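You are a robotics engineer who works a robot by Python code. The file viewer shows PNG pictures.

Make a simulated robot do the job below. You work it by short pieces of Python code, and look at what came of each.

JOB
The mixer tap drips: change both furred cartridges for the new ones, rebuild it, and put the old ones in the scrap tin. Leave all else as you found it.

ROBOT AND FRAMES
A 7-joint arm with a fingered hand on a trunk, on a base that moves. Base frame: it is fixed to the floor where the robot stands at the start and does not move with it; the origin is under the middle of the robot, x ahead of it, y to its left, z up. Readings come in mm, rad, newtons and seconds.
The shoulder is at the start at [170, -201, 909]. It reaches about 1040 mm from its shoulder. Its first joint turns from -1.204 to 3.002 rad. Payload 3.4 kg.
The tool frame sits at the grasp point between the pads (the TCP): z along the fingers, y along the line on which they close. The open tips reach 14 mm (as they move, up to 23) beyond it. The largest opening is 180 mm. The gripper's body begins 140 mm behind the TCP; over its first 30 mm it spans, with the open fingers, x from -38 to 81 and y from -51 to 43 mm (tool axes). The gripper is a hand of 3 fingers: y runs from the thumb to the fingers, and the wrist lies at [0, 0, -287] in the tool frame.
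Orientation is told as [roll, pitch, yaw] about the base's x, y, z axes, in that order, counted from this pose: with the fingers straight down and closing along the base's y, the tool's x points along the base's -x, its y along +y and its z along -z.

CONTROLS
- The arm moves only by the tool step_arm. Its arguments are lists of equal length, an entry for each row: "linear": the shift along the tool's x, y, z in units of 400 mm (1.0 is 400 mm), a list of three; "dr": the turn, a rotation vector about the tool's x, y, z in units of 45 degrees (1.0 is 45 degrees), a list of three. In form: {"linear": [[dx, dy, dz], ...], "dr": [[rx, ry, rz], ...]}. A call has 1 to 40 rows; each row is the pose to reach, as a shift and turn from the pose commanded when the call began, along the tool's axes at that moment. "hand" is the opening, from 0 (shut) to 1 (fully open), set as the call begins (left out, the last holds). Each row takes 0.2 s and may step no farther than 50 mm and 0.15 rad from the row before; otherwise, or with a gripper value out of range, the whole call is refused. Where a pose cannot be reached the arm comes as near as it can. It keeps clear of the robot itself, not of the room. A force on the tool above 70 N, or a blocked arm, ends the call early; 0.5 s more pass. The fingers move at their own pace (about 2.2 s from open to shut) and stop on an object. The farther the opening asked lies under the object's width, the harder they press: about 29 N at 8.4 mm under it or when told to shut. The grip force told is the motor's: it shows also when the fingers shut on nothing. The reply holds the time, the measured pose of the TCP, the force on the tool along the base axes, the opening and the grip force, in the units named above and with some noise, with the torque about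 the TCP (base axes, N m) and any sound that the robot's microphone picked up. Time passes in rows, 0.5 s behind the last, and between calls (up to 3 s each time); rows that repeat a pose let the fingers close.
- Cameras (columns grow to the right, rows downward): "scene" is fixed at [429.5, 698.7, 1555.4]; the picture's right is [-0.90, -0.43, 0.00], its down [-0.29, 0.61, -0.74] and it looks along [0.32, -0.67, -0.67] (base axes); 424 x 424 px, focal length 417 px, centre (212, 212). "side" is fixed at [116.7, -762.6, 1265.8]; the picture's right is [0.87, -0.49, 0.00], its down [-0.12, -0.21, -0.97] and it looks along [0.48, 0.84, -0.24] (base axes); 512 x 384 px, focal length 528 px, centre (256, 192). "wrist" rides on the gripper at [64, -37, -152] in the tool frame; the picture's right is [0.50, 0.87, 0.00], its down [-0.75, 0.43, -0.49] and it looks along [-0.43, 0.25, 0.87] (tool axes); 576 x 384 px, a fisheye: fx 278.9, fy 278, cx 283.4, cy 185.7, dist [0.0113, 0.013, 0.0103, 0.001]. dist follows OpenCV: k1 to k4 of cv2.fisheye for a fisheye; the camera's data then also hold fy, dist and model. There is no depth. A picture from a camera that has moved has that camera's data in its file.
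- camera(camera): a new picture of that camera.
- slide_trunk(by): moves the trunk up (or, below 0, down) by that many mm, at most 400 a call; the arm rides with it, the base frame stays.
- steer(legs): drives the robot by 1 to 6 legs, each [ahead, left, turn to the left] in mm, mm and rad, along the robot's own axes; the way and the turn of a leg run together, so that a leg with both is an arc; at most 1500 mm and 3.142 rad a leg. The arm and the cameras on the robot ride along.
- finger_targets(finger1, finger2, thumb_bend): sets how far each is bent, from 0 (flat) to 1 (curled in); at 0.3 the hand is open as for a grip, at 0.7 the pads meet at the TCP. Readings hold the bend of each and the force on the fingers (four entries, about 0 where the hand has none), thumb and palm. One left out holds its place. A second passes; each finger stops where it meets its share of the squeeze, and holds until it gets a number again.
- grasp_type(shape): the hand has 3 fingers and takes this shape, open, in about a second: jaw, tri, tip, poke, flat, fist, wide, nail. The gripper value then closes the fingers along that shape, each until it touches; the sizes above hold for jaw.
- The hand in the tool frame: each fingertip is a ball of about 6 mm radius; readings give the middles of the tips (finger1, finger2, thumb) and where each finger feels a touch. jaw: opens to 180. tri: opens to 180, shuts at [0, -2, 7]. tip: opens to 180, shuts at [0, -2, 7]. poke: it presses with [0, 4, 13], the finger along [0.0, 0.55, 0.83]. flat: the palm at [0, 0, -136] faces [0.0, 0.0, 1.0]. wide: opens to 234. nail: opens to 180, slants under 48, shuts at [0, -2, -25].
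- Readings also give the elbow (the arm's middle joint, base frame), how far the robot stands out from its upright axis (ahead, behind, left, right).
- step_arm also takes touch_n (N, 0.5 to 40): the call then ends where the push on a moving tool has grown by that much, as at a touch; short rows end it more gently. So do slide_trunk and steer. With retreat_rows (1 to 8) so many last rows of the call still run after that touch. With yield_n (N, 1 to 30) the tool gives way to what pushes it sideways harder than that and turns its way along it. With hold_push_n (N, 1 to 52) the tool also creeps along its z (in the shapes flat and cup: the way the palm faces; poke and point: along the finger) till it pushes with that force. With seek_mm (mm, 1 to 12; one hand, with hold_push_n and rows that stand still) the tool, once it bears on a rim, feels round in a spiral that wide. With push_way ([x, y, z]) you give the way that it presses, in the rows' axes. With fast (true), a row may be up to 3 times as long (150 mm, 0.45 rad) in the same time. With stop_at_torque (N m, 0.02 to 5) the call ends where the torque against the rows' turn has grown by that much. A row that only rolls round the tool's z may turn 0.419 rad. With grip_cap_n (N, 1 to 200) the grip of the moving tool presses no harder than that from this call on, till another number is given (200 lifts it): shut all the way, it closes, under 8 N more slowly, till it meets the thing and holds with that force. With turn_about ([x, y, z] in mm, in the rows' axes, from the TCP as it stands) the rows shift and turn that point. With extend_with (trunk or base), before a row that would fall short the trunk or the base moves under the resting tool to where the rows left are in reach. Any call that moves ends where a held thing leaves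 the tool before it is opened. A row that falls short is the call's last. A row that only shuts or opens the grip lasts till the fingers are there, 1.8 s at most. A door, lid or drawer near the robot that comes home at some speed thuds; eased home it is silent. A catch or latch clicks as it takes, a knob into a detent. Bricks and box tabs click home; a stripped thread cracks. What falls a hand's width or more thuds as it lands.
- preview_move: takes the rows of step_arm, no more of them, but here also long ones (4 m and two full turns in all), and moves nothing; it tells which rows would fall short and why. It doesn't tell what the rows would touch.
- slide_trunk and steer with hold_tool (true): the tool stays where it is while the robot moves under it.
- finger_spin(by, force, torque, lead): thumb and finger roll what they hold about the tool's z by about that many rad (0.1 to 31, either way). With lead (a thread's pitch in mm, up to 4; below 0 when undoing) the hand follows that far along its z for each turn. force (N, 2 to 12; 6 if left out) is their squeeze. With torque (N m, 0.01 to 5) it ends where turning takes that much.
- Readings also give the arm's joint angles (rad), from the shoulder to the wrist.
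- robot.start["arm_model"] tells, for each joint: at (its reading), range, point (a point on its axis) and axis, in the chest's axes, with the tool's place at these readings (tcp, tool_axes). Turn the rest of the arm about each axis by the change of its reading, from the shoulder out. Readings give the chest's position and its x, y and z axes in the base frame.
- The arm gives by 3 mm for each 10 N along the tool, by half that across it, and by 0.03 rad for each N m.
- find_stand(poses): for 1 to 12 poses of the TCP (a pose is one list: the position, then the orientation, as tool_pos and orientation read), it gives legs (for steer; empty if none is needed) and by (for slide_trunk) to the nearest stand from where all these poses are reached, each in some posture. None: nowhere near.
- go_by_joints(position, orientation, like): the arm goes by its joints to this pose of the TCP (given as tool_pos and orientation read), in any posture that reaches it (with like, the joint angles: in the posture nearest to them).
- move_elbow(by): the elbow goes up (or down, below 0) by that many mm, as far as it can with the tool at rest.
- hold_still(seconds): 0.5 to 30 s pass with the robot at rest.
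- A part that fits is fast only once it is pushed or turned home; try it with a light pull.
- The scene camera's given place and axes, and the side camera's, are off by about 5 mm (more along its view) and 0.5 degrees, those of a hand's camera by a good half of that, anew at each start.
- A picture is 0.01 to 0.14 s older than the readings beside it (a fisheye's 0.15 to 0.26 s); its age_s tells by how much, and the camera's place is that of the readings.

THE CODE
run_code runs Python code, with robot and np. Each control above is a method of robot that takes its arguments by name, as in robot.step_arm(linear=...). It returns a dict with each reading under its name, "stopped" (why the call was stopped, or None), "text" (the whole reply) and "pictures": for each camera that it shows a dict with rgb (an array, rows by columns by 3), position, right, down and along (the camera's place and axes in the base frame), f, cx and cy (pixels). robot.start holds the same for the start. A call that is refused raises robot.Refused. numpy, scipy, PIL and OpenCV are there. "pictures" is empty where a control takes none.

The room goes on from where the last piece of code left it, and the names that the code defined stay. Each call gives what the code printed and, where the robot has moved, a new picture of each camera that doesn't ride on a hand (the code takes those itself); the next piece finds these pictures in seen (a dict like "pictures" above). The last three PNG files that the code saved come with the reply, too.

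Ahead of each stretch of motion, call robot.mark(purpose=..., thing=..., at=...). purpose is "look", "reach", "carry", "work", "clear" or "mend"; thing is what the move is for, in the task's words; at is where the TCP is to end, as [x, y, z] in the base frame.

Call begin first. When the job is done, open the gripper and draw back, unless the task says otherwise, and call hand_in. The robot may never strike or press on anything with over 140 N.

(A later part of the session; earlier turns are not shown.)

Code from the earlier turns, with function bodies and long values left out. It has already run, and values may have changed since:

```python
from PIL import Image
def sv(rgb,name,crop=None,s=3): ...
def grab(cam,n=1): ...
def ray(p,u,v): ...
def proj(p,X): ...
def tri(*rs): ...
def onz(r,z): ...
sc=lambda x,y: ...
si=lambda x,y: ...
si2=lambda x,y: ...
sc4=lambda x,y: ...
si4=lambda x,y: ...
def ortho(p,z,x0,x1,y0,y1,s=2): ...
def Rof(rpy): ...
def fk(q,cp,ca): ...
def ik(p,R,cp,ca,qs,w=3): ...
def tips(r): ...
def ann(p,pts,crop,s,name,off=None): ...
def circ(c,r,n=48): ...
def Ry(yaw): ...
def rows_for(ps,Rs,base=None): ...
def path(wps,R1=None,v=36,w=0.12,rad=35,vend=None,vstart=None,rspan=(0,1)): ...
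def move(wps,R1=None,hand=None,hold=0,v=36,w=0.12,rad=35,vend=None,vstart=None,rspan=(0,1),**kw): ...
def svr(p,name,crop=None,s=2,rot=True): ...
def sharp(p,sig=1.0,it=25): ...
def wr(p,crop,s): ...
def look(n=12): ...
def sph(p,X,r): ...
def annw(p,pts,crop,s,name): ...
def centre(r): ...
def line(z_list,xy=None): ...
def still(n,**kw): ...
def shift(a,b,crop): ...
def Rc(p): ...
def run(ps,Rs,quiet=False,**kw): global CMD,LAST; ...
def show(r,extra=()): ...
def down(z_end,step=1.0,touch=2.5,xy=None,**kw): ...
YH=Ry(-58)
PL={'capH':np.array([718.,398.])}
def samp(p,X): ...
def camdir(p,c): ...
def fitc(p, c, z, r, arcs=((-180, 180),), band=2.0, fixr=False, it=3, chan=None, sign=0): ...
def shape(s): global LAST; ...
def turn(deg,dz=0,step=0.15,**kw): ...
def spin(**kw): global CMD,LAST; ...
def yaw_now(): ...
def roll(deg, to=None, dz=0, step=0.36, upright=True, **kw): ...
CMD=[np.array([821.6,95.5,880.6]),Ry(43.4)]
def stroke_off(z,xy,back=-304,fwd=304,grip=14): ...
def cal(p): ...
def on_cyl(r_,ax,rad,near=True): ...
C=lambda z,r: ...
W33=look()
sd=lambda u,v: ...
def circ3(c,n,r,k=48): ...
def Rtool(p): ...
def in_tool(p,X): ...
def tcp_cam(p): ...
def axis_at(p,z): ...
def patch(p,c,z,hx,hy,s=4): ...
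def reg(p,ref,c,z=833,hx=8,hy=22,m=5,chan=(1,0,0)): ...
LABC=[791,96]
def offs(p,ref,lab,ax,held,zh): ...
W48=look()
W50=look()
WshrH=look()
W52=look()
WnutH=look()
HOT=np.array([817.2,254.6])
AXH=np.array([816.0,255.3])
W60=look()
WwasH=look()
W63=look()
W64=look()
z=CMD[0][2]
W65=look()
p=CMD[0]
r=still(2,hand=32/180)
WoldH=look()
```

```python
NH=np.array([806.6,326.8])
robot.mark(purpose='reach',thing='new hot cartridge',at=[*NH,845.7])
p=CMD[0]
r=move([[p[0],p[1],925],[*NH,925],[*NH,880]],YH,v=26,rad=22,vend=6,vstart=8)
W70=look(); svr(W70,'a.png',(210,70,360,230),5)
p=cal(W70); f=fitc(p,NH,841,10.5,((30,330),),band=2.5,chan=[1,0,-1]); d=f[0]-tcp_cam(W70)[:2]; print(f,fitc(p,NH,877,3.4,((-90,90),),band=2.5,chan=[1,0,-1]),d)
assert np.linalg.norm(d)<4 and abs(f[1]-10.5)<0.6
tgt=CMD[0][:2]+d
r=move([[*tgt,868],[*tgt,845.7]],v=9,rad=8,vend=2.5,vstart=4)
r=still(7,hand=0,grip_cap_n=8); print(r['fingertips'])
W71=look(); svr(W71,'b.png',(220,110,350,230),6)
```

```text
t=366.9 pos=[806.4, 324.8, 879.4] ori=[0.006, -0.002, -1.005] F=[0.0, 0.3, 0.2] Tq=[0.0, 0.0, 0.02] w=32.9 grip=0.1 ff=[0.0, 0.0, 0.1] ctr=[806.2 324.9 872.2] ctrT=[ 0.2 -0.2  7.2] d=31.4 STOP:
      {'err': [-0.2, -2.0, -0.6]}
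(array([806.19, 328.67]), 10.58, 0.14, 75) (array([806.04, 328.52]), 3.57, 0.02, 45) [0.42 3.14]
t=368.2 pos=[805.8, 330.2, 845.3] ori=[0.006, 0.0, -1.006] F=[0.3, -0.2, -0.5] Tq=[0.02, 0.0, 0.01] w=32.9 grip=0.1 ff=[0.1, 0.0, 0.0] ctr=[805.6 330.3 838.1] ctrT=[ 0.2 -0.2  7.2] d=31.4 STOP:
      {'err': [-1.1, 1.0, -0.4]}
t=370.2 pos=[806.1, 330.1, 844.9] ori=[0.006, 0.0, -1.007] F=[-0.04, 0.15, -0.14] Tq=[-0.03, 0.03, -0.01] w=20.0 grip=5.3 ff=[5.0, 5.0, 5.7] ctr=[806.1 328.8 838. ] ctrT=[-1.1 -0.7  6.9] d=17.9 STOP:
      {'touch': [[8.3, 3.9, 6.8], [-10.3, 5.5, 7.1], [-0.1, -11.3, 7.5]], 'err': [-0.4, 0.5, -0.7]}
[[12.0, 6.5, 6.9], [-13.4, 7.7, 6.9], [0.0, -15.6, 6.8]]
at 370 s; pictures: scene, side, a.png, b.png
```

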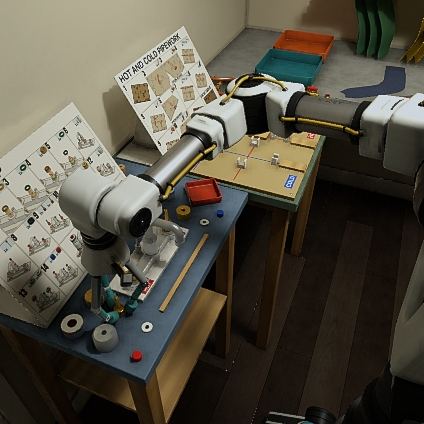

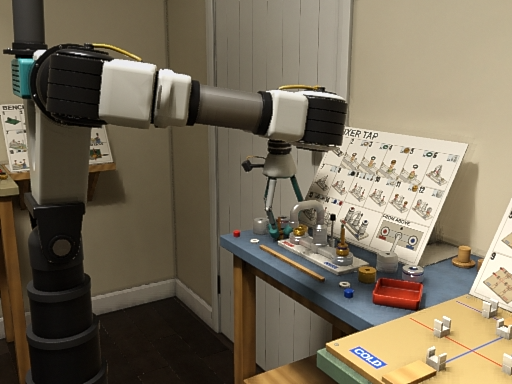

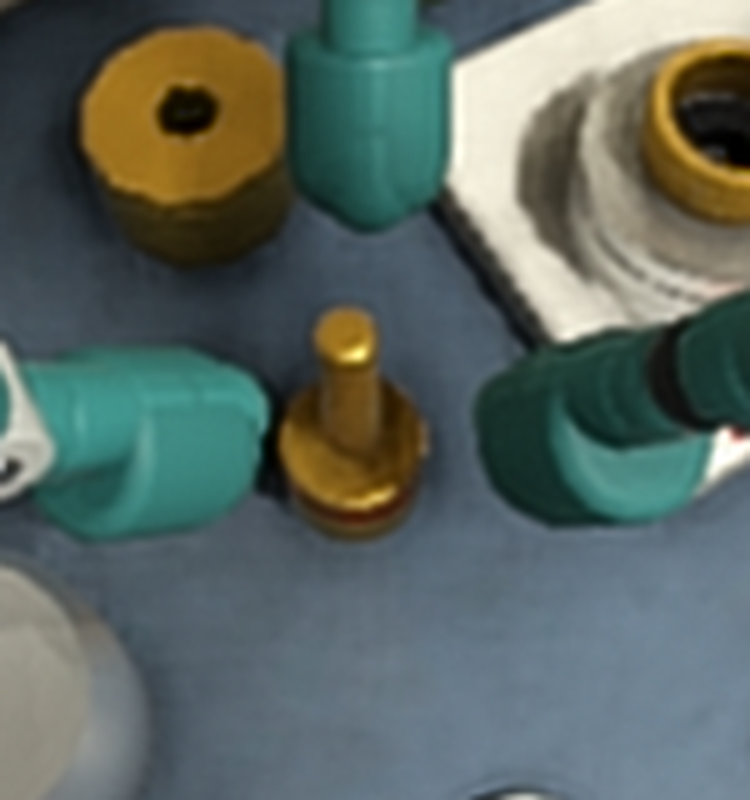

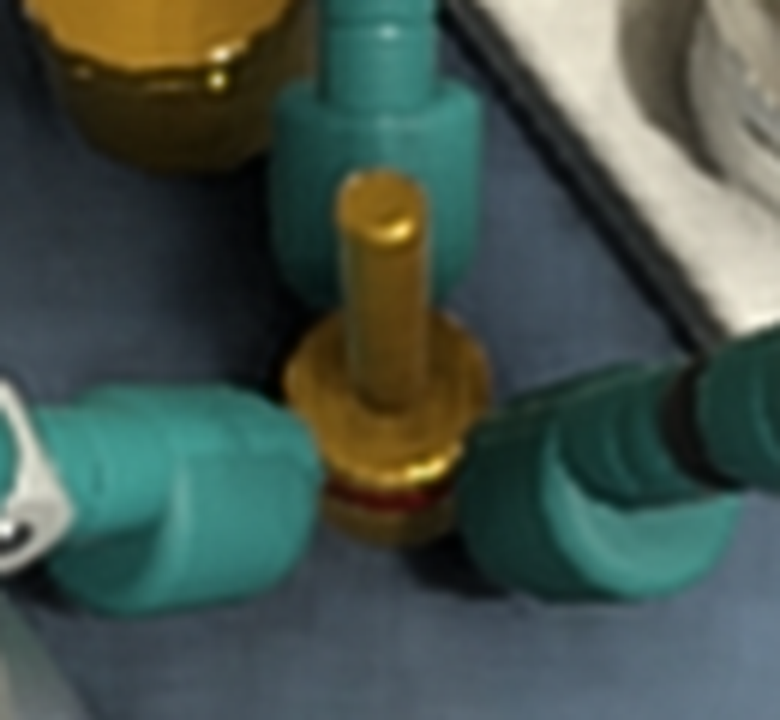

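```python
robot.mark(purpose='carry',thing='new hot cartridge',at=[817,255,878])
p=CMD[0]
r=move([[p[0],p[1],925],[817.0,255.3,925],[817.0,255.3,897]],YH,v=24,rad=22,vend=4,vstart=6,hold=1)
W72=look(); svr(W72,'a.png',(220,100,350,220),7)
LABH=[784,253]; AXH0=np.array([816.1,254.1])
Image.fromarray(np.clip(patch(cal(W63),LABH,833,12,28,8),0,255).astype(np.uint8)[::-1,::-1]).save('b.png')
def regH(p): return reg(p,W63,LABH,chan=(0,1,0))
def regC(p): return reg(p,W33,LABC)
for nm,pp in [('W60',W60),('W64',W64),('W65',W65),('W52',W52),('W50',W50),('W48',W48),('W72',W72)]: print(nm,regH(pp))
p=cal(W72); t=tcp_cam(W72); zs=t[2]-4.0
fh=fitc(p,t,zs,10.5,((-100,-35),(35,100)),band=2,chan=[1,0,-1]); ft=fitc(p,t,zs+36,3.4,((-90,90),),band=2.5,chan=[1,-1,0]); d,q=regH(W72)
print(t,fh,ft,'move by',AXH0+d-fh[0])
```

```text
t=372.6 pos=[818.8, 255.9, 897.4] ori=[0.006, 0.0, -1.007] F=[0.1, 0.3, -1.2] Tq=[-0.01, -0.02, -0.01] w=21.0 grip=5.3 ff=[4.9, 5.1, 5.5] ctr=[818.8 254.6 891. ] ctrT=[-1.1 -0.7  6.4] d=17.8 STOP:
      {'touch': [[9.5, 3.3, 5.6], [-9.8, 5.7, 7.0], [0.2, -12.1, 7.5]], 'err': [1.8, 0.6, 0.4]}
W60 (array([-1.  ,  1.75]), 0.95)
W64 (array([-0.25,  0.  ]), 0.97)
W65 (array([0., 1.]), 0.97)
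W52 (array([0.  , 0.75]), 0.96)
W50 (array([-0.25,  2.  ]), 0.96)
W48 (array([-1.5 ,  2.75]), 0.95)
W72 (array([-1.25,  0.  ]), 0.96)
[816.04 254.08 895.45] (array([816.29, 252.44]), 10.38, 0.1, 34) (array([816.39, 252.05]), 3.93, 0.02, 45) move by [-1.44  1.66]
at 373 s; pictures: scene, side, a.png, b.png
```

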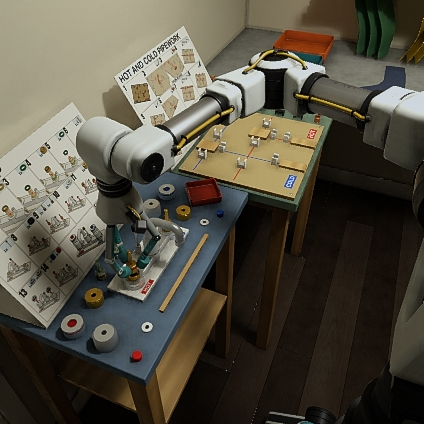

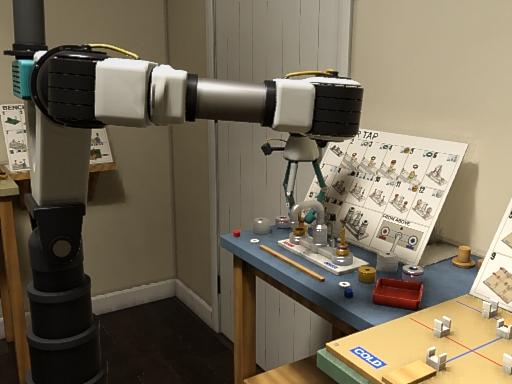

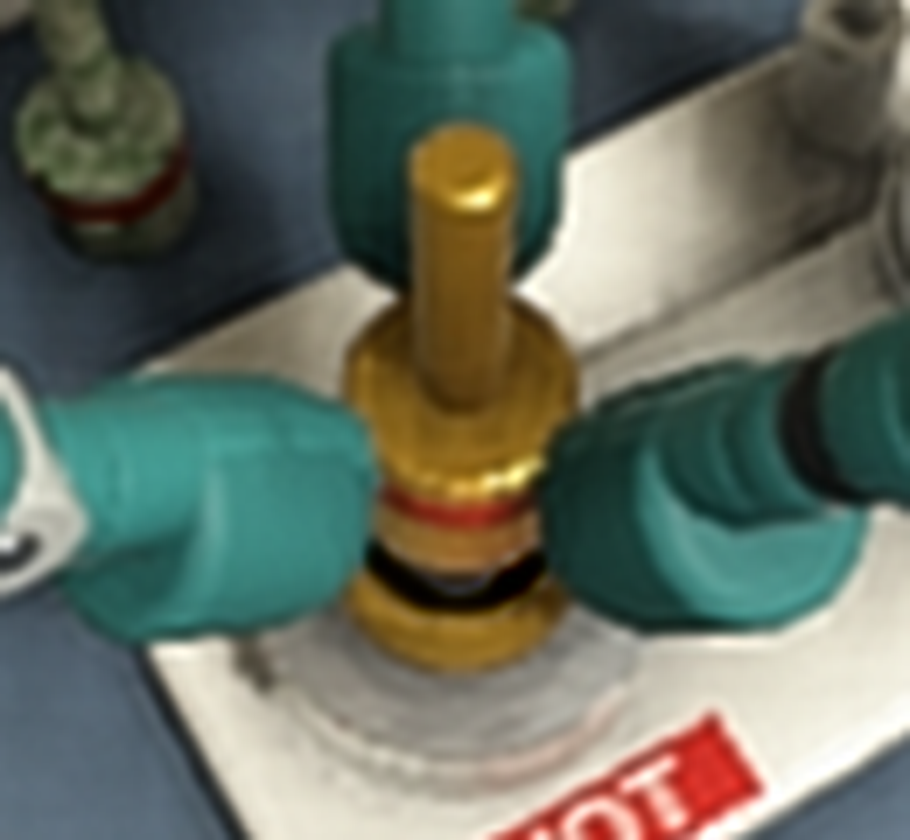

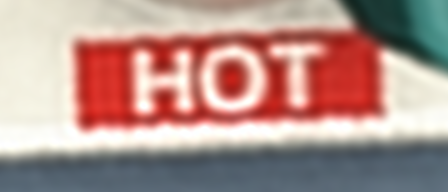

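```python
xy=CMD[0][:2]+[-1.5,1.6]
ps=line([895.5,893.5,892,890.5,889,887.5,886,884.5,883,881.5,880,879,878,877,876,875],xy)
r=run(ps,[CMD[1]]*len(ps),touch_n=4)
W73=look(); svr(W73,'a.png',(220,100,350,220),7)
p=cal(W73); t=tcp_cam(W73); zs=t[2]-4.0
fh=fitc(p,t,zs,10.5,((-100,-35),(35,100)),band=2,chan=[1,0,-1]); d,q=regH(W73); print(t,fh,q,'move by',AXH0+d-fh[0])
```

```text
t=374.8 pos=[816.7, 257.3, 888.7] ori=[0.006, 0.0, -1.007] F=[0.1, -0.6, 1.7] Tq=[0.0, 0.0, 0.01] w=20.0 grip=7.9 ff=[5.9, 6.6, 6.5] ctr=[816.9 256.  881.8] ctrT=[-1.2 -0.5  6.9] d=18.2 STOP:stopped in row 8: the force on the tool changed by as much as was asked; the commanded pose now lies on the ro
      {'touch': [[8.9, 4.2, 6.8], [-9.3, 6.4, 7.4], [-0.8, -12.0, 6.6]], 'err': [0.6, 0.2, 13.7]}
[814.56 257.59 888.44] (array([815.14, 255.72]), 10.49, 0.09, 34) 0.97 move by [-0.29 -0.62]
at 375 s; pictures: scene, side, a.png
```

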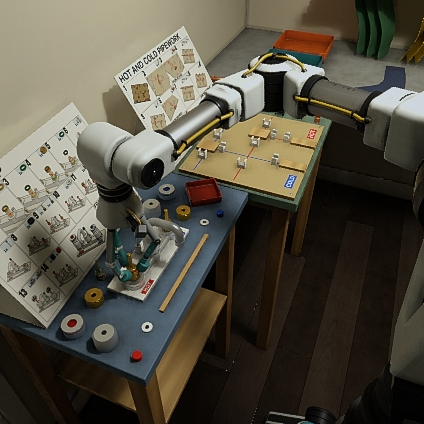

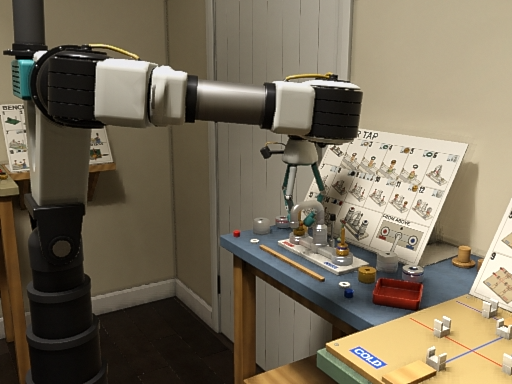

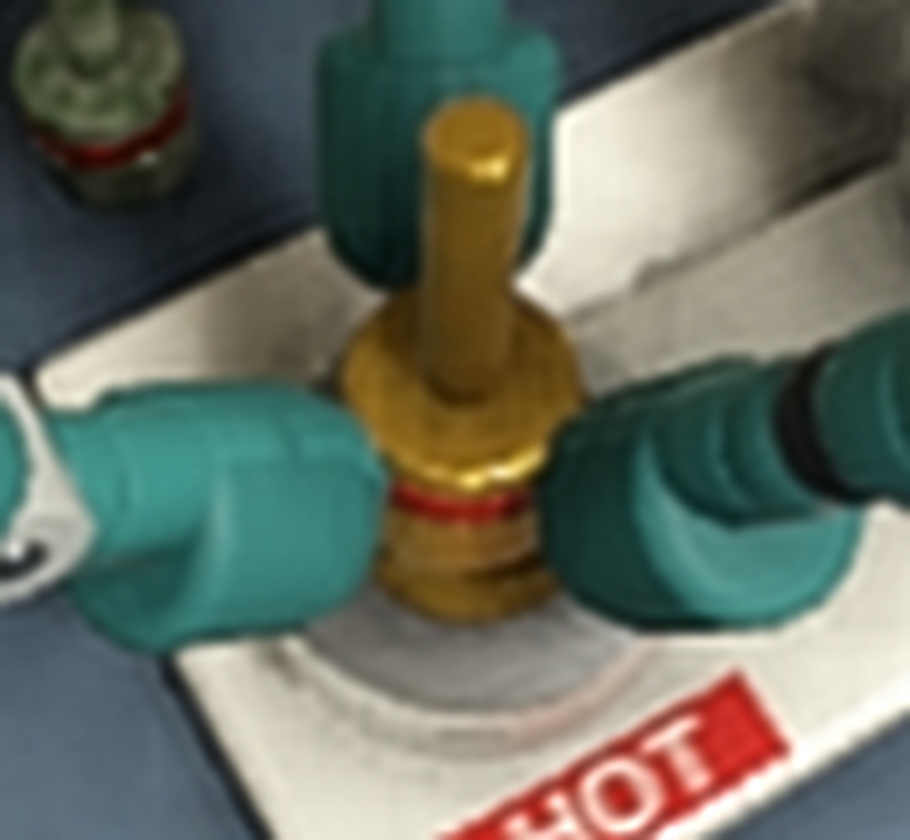

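```python
xy=CMD[0][:2]+[-0.1,-1.5]
ps=line([890.5,890.3,889,887.5,886,884.5,883,881.5,880,879,878,877,876,875],xy)
r=run(ps,[CMD[1]]*len(ps),touch_n=5)
W74=look(); svr(W74,'a.png',(220,100,350,220),7)
p=cal(W74); t=tcp_cam(W74); zs=t[2]-4.0
fh=fitc(p,t,zs,10.5,((-100,-35),(35,100)),band=2,chan=[1,0,-1]); d,q=regH(W74); print(t,fh,q,'move by',AXH0+d-fh[0])
```

```text
t=378.0 pos=[816.5, 255.3, 878.4] ori=[0.008, -0.002, -1.007] F=[1.0, -0.3, 4.4] Tq=[-0.01, -0.05, -0.03] w=19.6 grip=7.9 ff=[7.7, 10.5, 7.1] ctr=[817.4 253.6 871.2] ctrT=[-1.9 -0.2  7.2] d=16.9 STOP:
      {'touch': [[9.3, 5.3, 8.4], [-11.4, 5.3, 9.1], [-0.7, -12.5, 6.5]], 'err': [0.5, -0.3, 3.4]}
[815.25 255.96 878.83] (array([816.2 , 254.19]), 10.81, 0.16, 33) 0.97 move by [0.15 0.41]
at 378 s; pictures: scene, side, a.png
```

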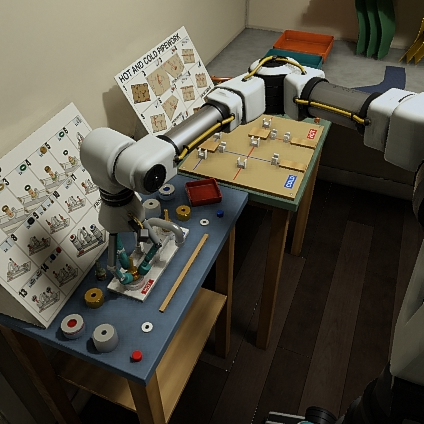

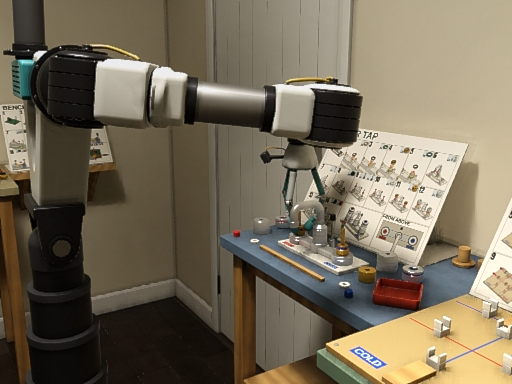

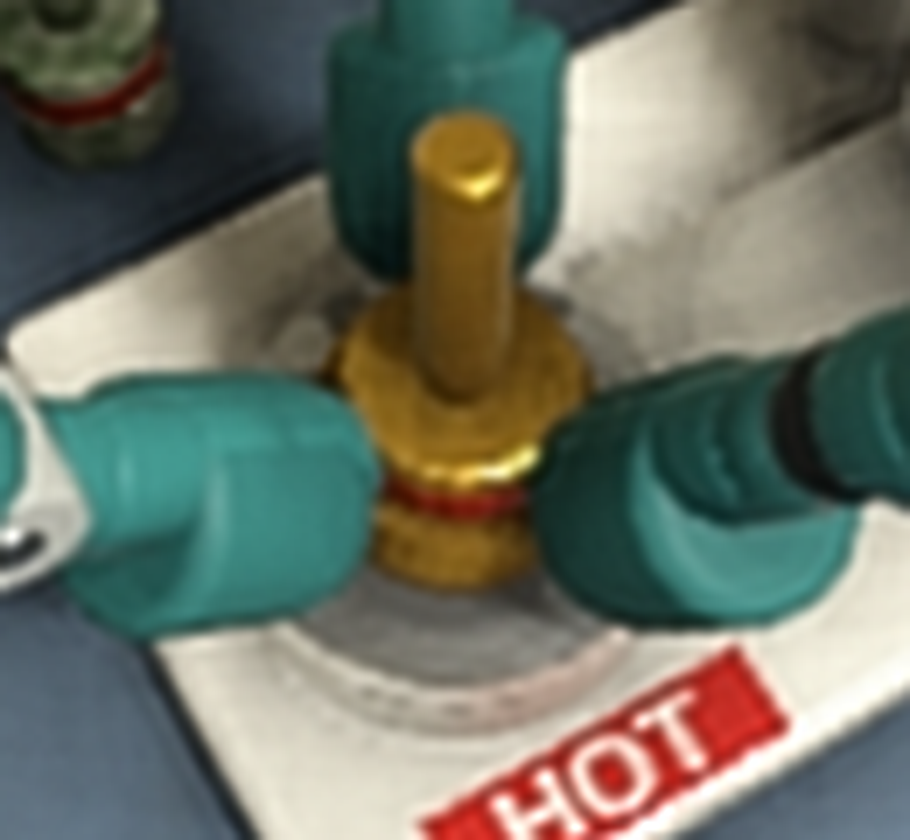

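```python
robot.mark(purpose='clear',thing='new hot cartridge',at=[817,255,935])
r=run(line([CMD[0][2]+0.5,CMD[0][2]+1.5]),[CMD[1]]*2,hand=32/180,quiet=True)
p=CMD[0]
r=move([[p[0],p[1],935]],v=18,vstart=5,vend=14,quiet=True)
W75=look(); svr(W75,'a.png',(220,70,350,200),6)
d,q=regH(W75); print(d,q,fitc(cal(W75),AXH0+d,909.5,3.6,((-90,90),),band=1.5)[0]-d, fitc(cal(W75),AXH0+d,873.5,10.5,((-100,-30),(30,100),(140,220)),band=1.2)[0]-d)
fw=fitc(cal(WwasH),[737,335],825.1,10.6,((-180,180),),band=2); print(fw,tcp_cam(WwasH),PL['wasH_cmd'])
WH=PL['wasH_cmd'][:2]+fw[0]-tcp_cam(WwasH)[:2]
robot.mark(purpose='reach',thing='hot washer',at=[*WH,802.5])
r=move([[p[0],p[1],950],[*WH,940]],YH,v=26,rad=15,vstart=12,vend=10)
r=shape('nail')
r=move([[*WH,830]],YH,hand=31/180,v=13,vstart=6,vend=7)
W76=look(); svr(W76,'b.png',(190,70,380,260),4)
fw=fitc(cal(W76),WH,825.1,10.6,((-180,180),),band=3); print(fw,tcp_cam(W76),CMD[0])
```

```text
[ 1.5 -0.5] 0.94 [818.21 253.43] [817.37 253.34]
(array([737.31, 334.85]), 10.59, 0.1, 90) [736.38 335.74 833.82] [737.17 335.55 834.19]
t=383.3 pos=[736.5, 334.1, 939.9] ori=[0.008, -0.003, -1.005] F=[-0.3, -0.4, 1.0] Tq=[-0.03, -0.01, -0.02] w=33.7 grip=0.0 ff=[0.0, 0.2, 0.0] ctr=[736.4 333.8 933.2] ctrT=[-0.1 -0.3  6.7] d=34.0 STOP:
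      {'err': [-1.6, -0.5, -0.1]}
t=386.5 pos=[737.9, 332.8, 830.2] ori=[0.005, 0.0, -1.006] F=[0.6, 0.3, -0.7] Tq=[-0.02, 0.01, 0.02] w=34.0 grip=0.1 ff=[0.0, 0.0, 0.1] ctr=[738.  333.4 855.1] ctrT=[  0.5   0.5 -24.9] d=36.1 STOP:
      {'err': [-0.2, -1.8, 0.2]}
(array([736.71, 334.79]), 10.71, 0.1, 90) [736.04 333.64 830.77] [738.04 334.   830.07]
at 387 s; pictures: scene, side, a.png, b.png
```

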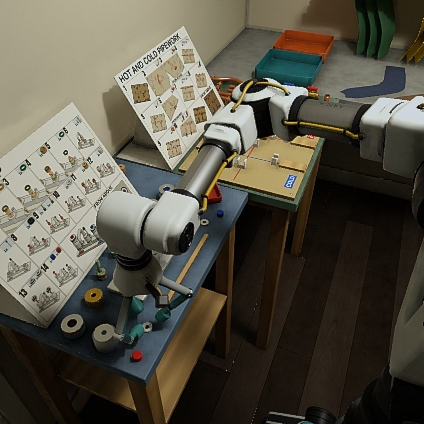

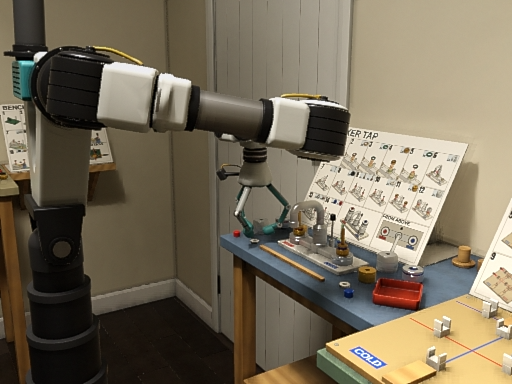

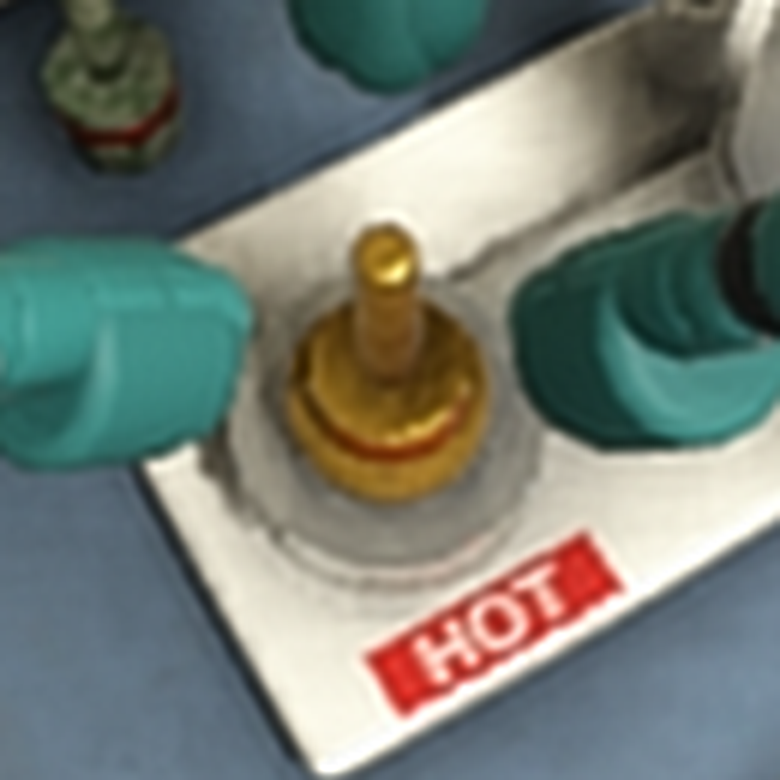

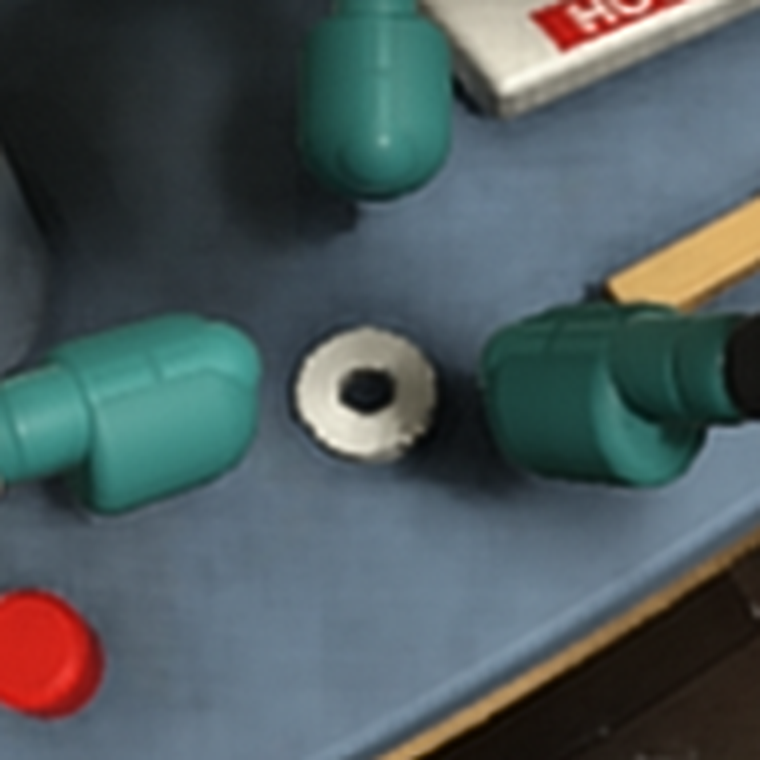

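```python
tgt=CMD[0][:2]+fw[0]-tcp_cam(W76)[:2]
r=move([[*tgt,818],[*tgt,806.5]],v=6,rad=6,vend=2,vstart=4,quiet=True)
r=down(798,touch=2.0)
assert r['stopped'] and abs(r['tool_pos'][2]-802.7)<3
r=still(9,hand=0,grip_cap_n=5,hold_push_n=3); print(r['fingertips'])
W77=look(); svr(W77,'a.png',(220,120,350,240),6)
robot.mark(purpose='carry',thing='hot washer',at=[816,255,857])
z=CMD[0][2]; r=run(line([z+d for d in (3,8,15,23)]),[CMD[1]]*4,hand=0)
W78=look(); svr(W78,'b.png',(220,120,350,240),6)
```

```text
t=389.9 pos=[739.8, 336.5, 802.5] ori=[0.005, 0.0, -1.006] F=[0.0, 0.3, 1.6] Tq=[-0.03, 0.04, -0.01] w=30.7 grip=0.2 ff=[0.1, 0.1, 1.4] ctr=[739.5 336.2 827.7] ctrT=[ -0.   -0.3 -25.2] d=30.4 STOP:stopped in row 7: the force on the tool changed by as much as was asked; the commanded pose now lies on the ro
      {'touch': [None, None, [0.4, -21.2, -16.8]], 'err': [1.1, 1.0, 4.5]}
t=392.4 pos=[739.7, 336.1, 802.9] ori=[0.008, -0.001, -1.006] F=[0.22, 0.2, 2.78] Tq=[0.01, 0.04, -0.01] w=17.5 grip=5.1 ff=[4.2, 4.0, 3.8] ctr=[740.6 336.6 828.5] ctrT=[ -0.1   1.2 -25.6] d=16.9 STOP:
      {'touch': [[9.3, 8.2, -20.0], [-9.7, 3.5, -20.9], [0.9, -10.9, -21.5]], 'err': [1.0, 0.6, 0.9]}
[[13.0, 7.3, -24.8], [-13.2, 7.3, -25.9], [-0.6, -13.2, -26.0]]
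t=393.8 pos=[740.4, 335.0, 826.6] ori=[0.008, -0.001, -1.006] F=[-0.7, 0.7, 1.0] Tq=[0.02, -0.01, 0.04] w=16.5 grip=4.6 ff=[3.2, 3.3, 2.5] ctr=[741.3 334.8 852.2] ctrT=[ -0.7   0.9 -25.6] d=16.1 STOP:
      {'touch': [[8.1, 4.9, -19.9], [-10.6, 3.6, -19.8], [0.8, -12.1, -19.0]], 'err': [1.7, -0.5, 1.5]}
at 394 s; pictures: scene, side, a.png, b.png
```

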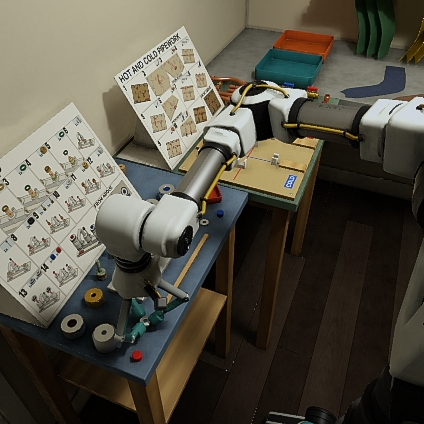

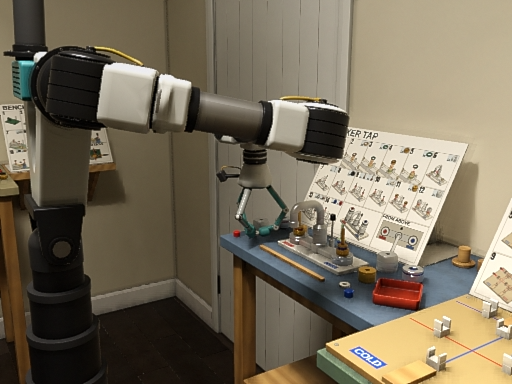

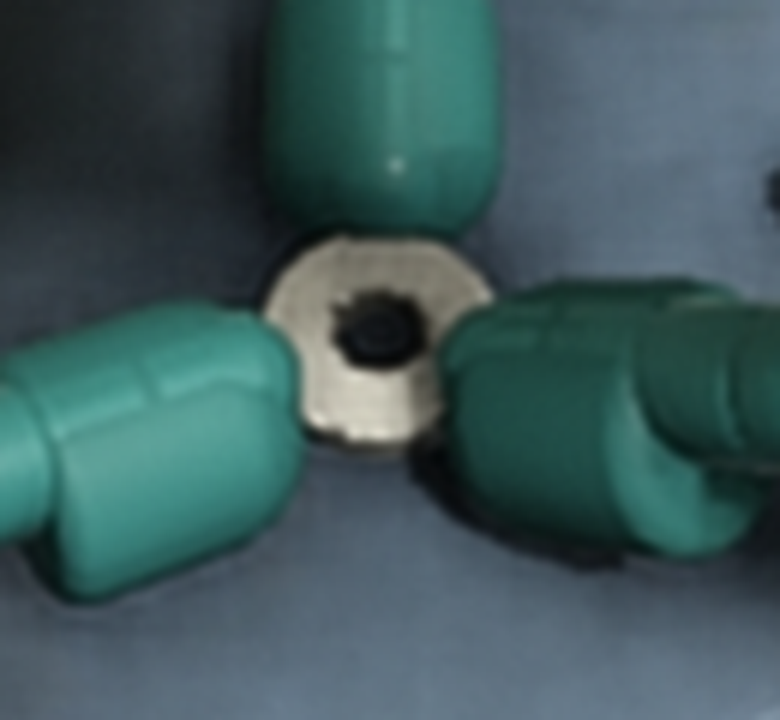

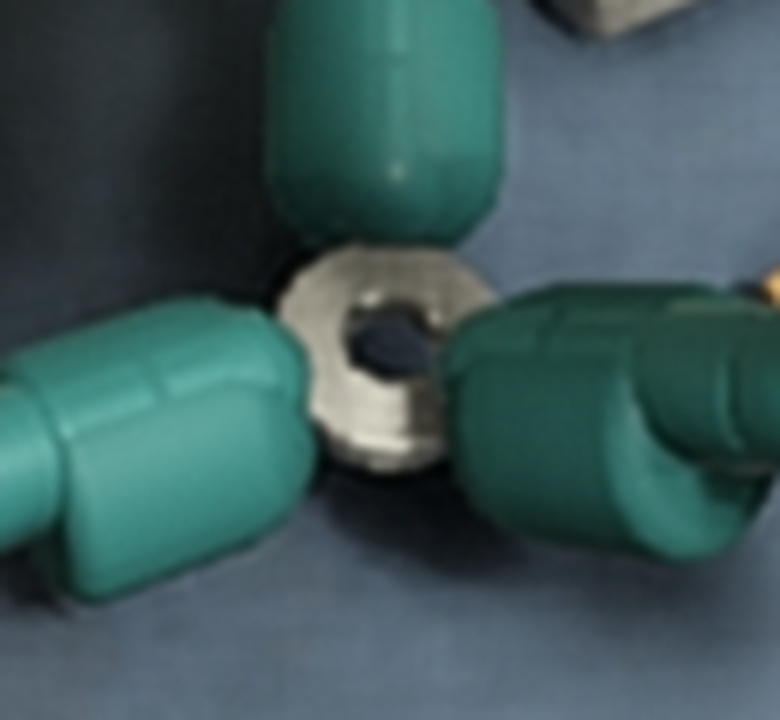

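```python
r=robot.hold_still(seconds=1.0); LAST=r; show(r,['fingertips'])
W79=look(); a=ann(W78,[],(255,155,315,210),10,None)[::-1,::-1]; b=ann(W79,[],(255,155,315,210),10,None)[::-1,::-1]
Image.fromarray(np.hstack([a,b])).save('a.png')
Dy=grab('side',6); ann(Dy,[],(232,205,282,250),18,'b.png')
```

```text
t=394.8 pos=[740.3, 335.0, 826.7] ori=[0.008, -0.001, -1.006] F=[0.03, 0.07, -0.17] Tq=[-0.01, -0.01, 0.0] w=17.1 grip=5.5 ff=[3.0, 3.3, 3.6] ctr=[741.2 335.  852.6] ctrT=[ -0.5   1.  -25.9] d=16.4 STOP:
      {'fingertips': [[12.2, 7.3, -25.8], [-13.2, 7.3, -25.9], [-0.6, -13.2, -26.0]], 'touch': [[9.2, 5.4, -19.6], [-10.4, 4.2, -19.9], [0.8, -12.9, -20.1]]}
at 395 s; pictures: scene, side, a.png, b.png
```

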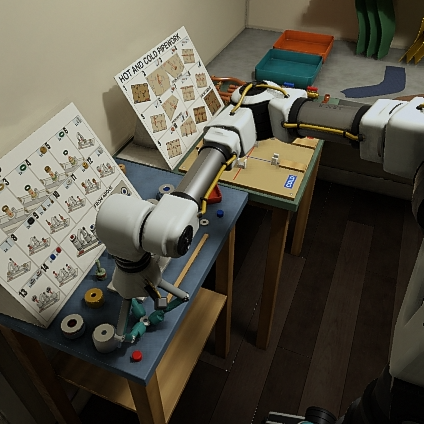

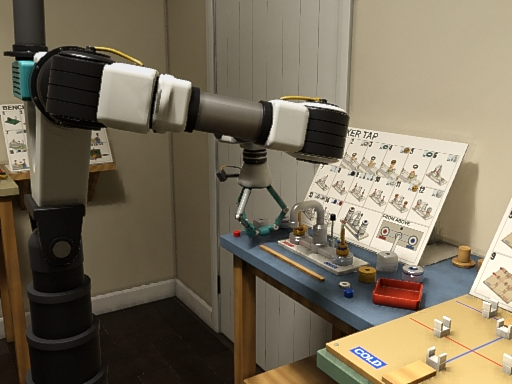

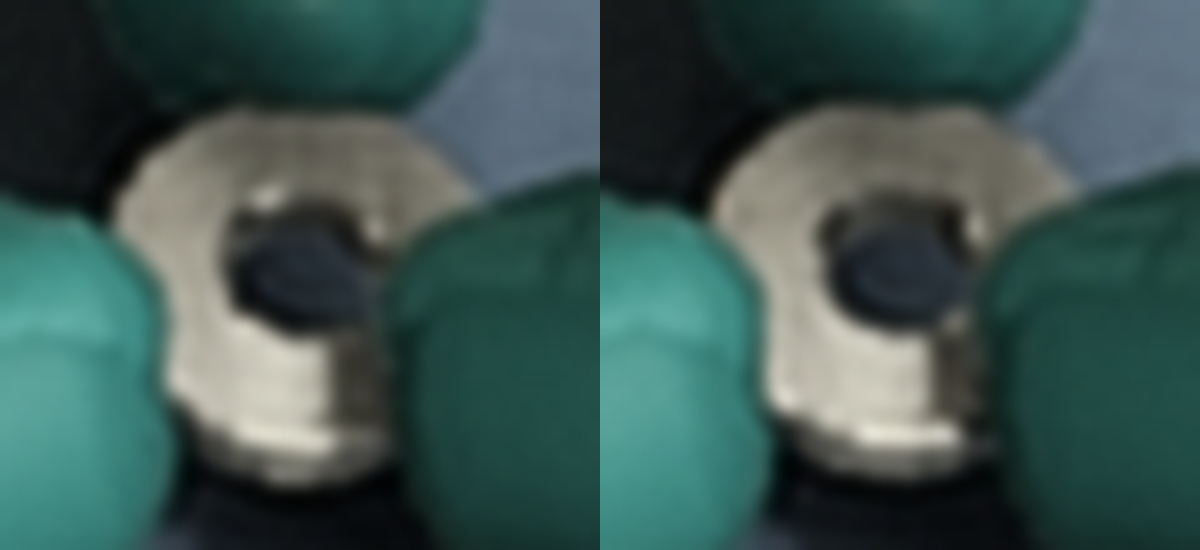

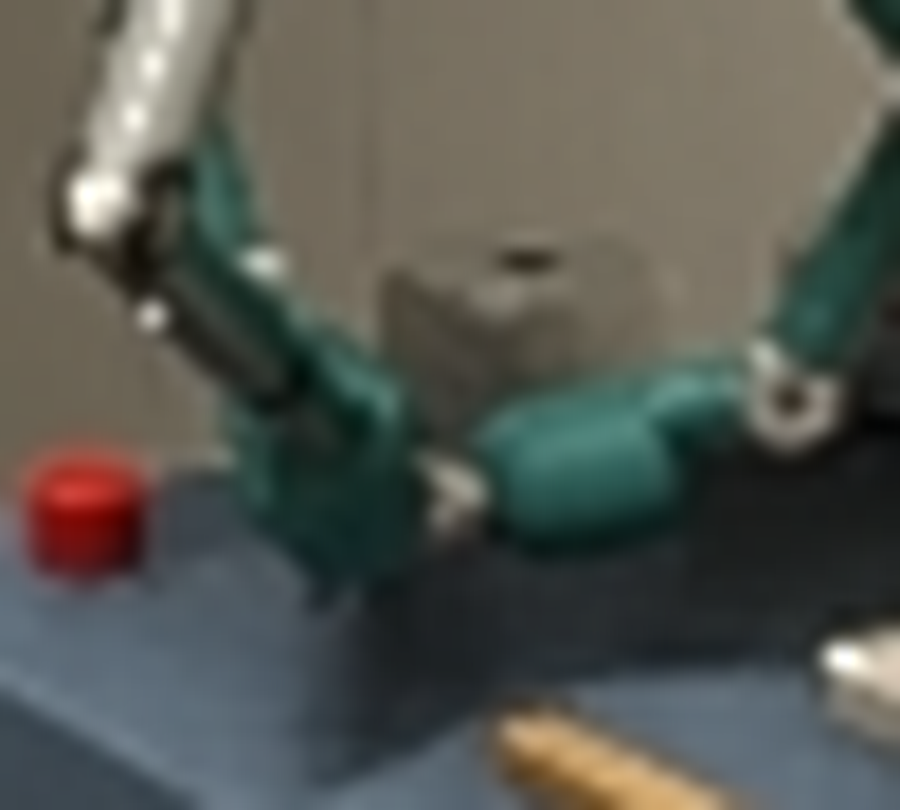

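```python
p=CMD[0]
r=move([[p[0],p[1],915],[816.8,255.2,915],[816.8,255.2,896.5]],YH,v=20,rad=22,vend=3,vstart=6,hold=1)
W80=look(); svr(W80,'a.png',(245,140,325,220),11)
p=cal(W80); t=tcp_cam(W80)
fo=fitc(p,t,t[2]+21.5,10.6,((-70,-25),(25,70),(160,200)),band=2); fi=fitc(p,t,t[2]+21.5,4.4,((-180,180),),band=1.5); d,q=regH(W80)
print(t,fo,fi,d,q,'stem by label',AXH0+d,'move by',AXH0+d-fo[0])
annw(p,[circ([*fo[0],t[2]+21.5],10.6),circ([*fo[0],t[2]+21.5],4.4),circ([*(AXH0+d),909.5],3.5),circ([*(AXH0+d),873.5],10.5),circ([*(AXH0+d),853.5],13.6)],(245,110,325,220),9,'b.png')
```

```text
t=397.8 pos=[816.2, 256.0, 895.8] ori=[0.004, 0.001, -1.006] F=[0.0, 0.7, -0.2] Tq=[-0.03, 0.0, 0.03] w=17.0 grip=5.6 ff=[2.6, 3.1, 3.0] ctr=[816.8 256.2 921.4] ctrT=[ -0.1   0.7 -25.6] d=15.9 STOP:
      {'touch': [[8.8, 4.2, -19.8], [-9.2, 4.0, -19.8], [-0.1, -10.8, -20.0]], 'err': [-0.6, 0.8, -0.7]}
[816.84 257.02 896.24] (array([816.52, 256.43]), 10.53, 0.08, 33) (array([816.57, 256.36]), 4.15, 0.12, 81) [1.25 1.5 ] 0.96 stem by label [817.35 255.6 ] move by [ 0.83 -0.83]
at 398 s; pictures: scene, side, a.png, b.png
```

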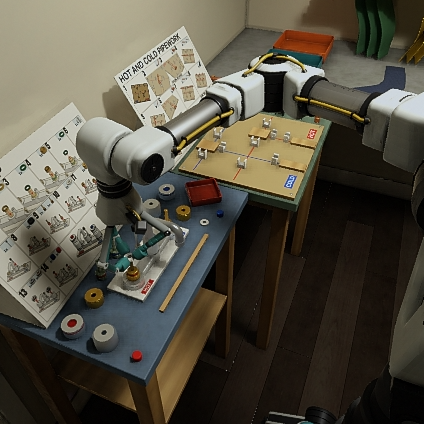

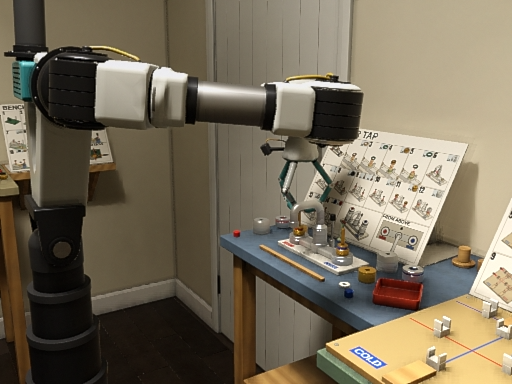

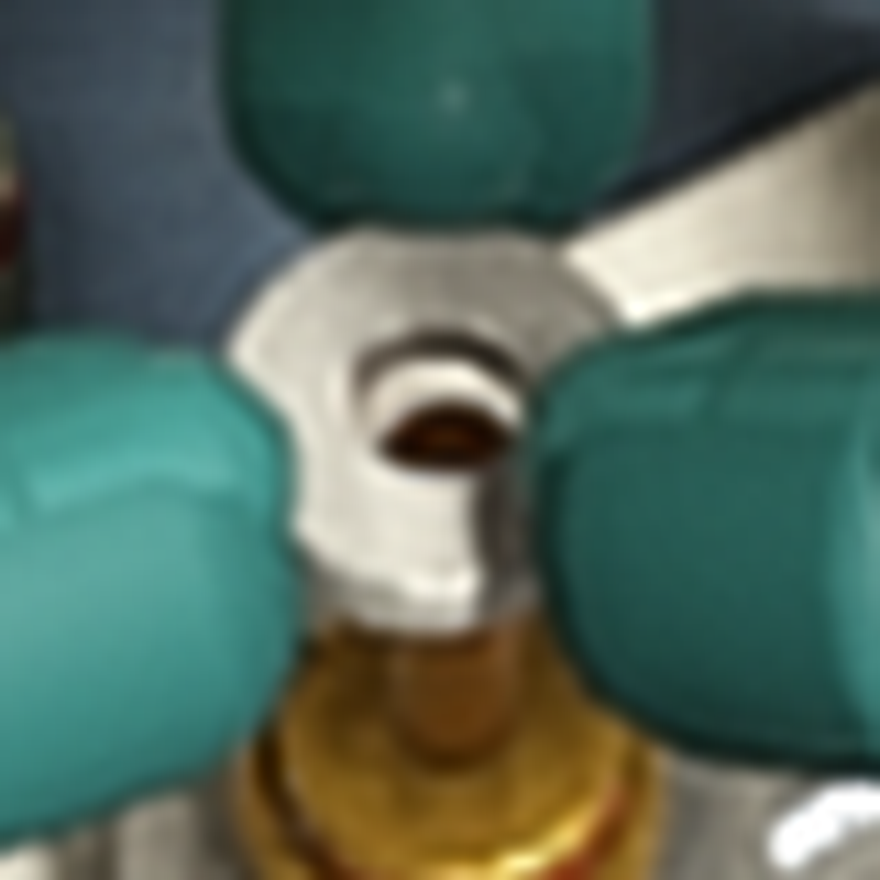

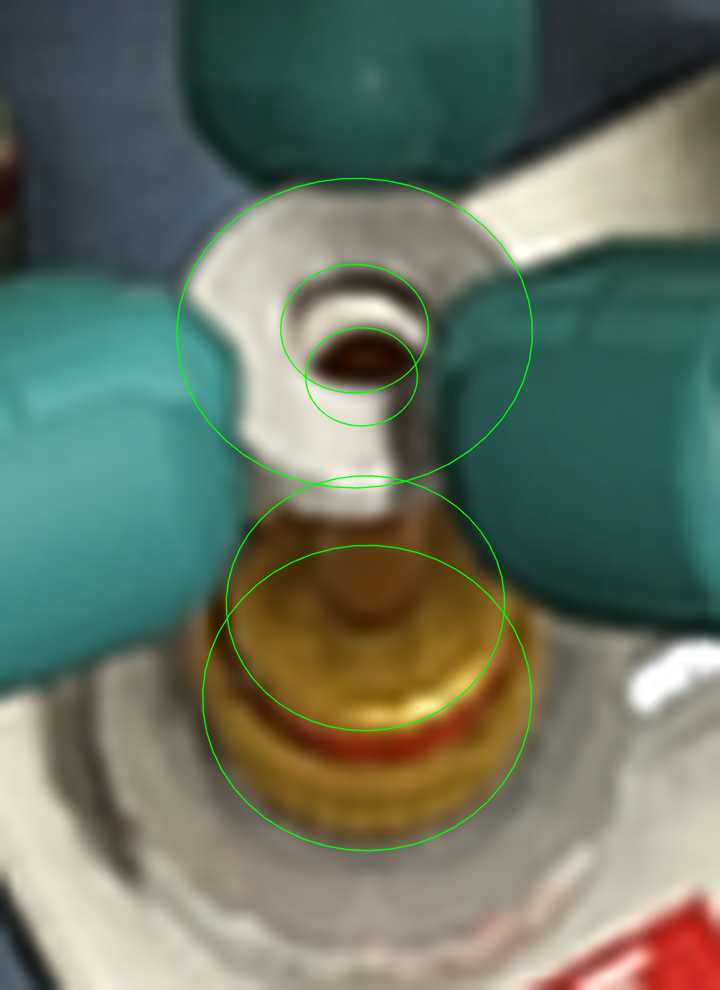

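```python
xy=CMD[0][:2]+[0.5,-0.9]
ps=line([895.5,894.3,893,892,891,890,889,887.5,885.5,883],xy)
r=run(ps,[CMD[1]]*len(ps),touch_n=2)
W81=look(); svr(W81,'a.png',(245,140,325,220),9)
```

```text
t=400.6 pos=[817.2, 256.3, 883.5] ori=[0.006, 0.001, -1.003] F=[-0.1, 0.1, 0.3] Tq=[0.0, -0.01, 0.0] w=16.0 grip=3.1 ff=[1.2, 1.8, 1.6] ctr=[817.9 256.6 908.7] ctrT=[ -0.1   0.9 -25.2] d=16.1 STOP:
      {'touch': [[9.1, 4.8, -18.8], [-9.1, 4.5, -19.2], [-1.2, -11.8, -19.2]], 'err': [0.1, 1.7, 0.5]}
at 401 s; pictures: scene, side, a.png
```

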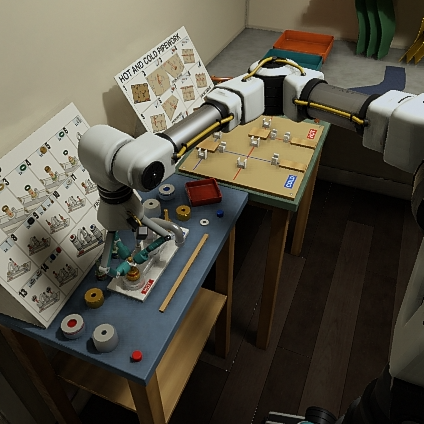

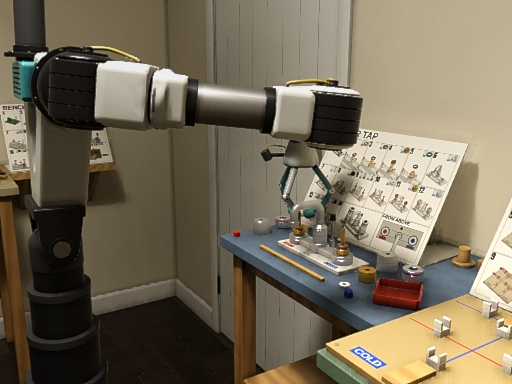

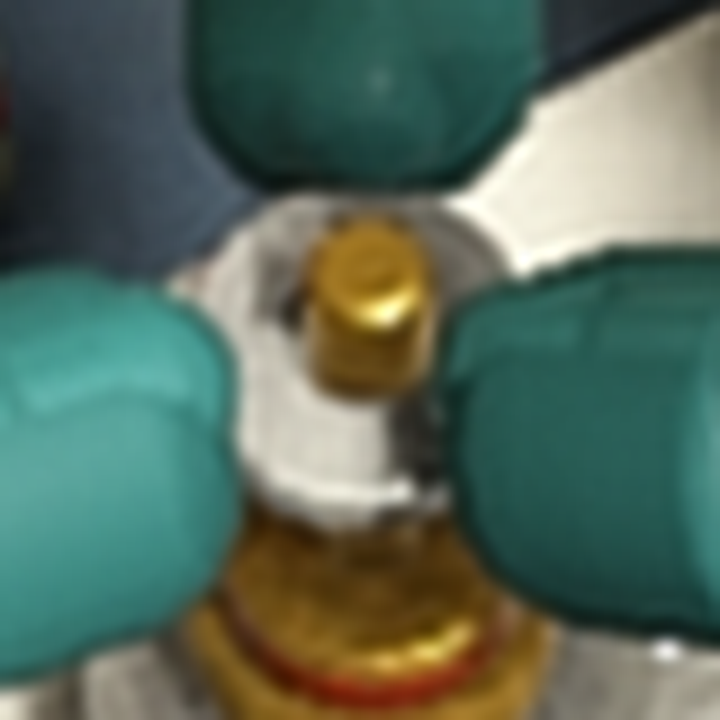

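```python
ps=line([880,876,872,868,864.5,862,860,858.5,857.3,856.3,855.3,854.3,853.3])
r=run(ps,[CMD[1]]*len(ps),touch_n=2.5)
robot.mark(purpose='clear',thing='hot washer',at=[817,255,900])
r=still(2,hand=28/180,quiet=True)
p=CMD[0]
r=move([[p[0],p[1],905]],v=16,vstart=4,vend=14)
W82=look(); svr(W82,'a.png',(235,100,335,210),8)
```

```text
t=403.2 pos=[816.9, 256.5, 859.0] ori=[0.006, 0.001, -1.003] F=[-0.6, 0.2, 0.8] Tq=[-0.02, 0.01, -0.01] w=17.1 grip=4.6 ff=[3.1, 2.9, 4.3] ctr=[818.  256.9 885. ] ctrT=[ -0.2   1.3 -26. ] d=16.3 STOP:stopped in row 11: the force on the tool changed by as much as was asked; the commanded pose now lies on the r
      {'touch': [[9.5, 5.5, -19.5], [-9.7, 4.2, -20.4], [1.7, -11.1, -20.1]], 'err': [-0.2, 1.3, 5.7]}
t=405.9 pos=[816.2, 257.7, 904.7] ori=[0.006, 0.001, -1.003] F=[0.0, -0.9, -0.1] Tq=[-0.01, -0.03, 0.01] w=28.1 grip=0.1 ff=[0.0, 0.0, 0.1] ctr=[816.4 257.9 930. ] ctrT=[  0.1   0.4 -25.3] d=28.7 STOP:
      {'err': [-0.9, 2.1, -0.3]}
at 406 s; pictures: scene, side, a.png
```

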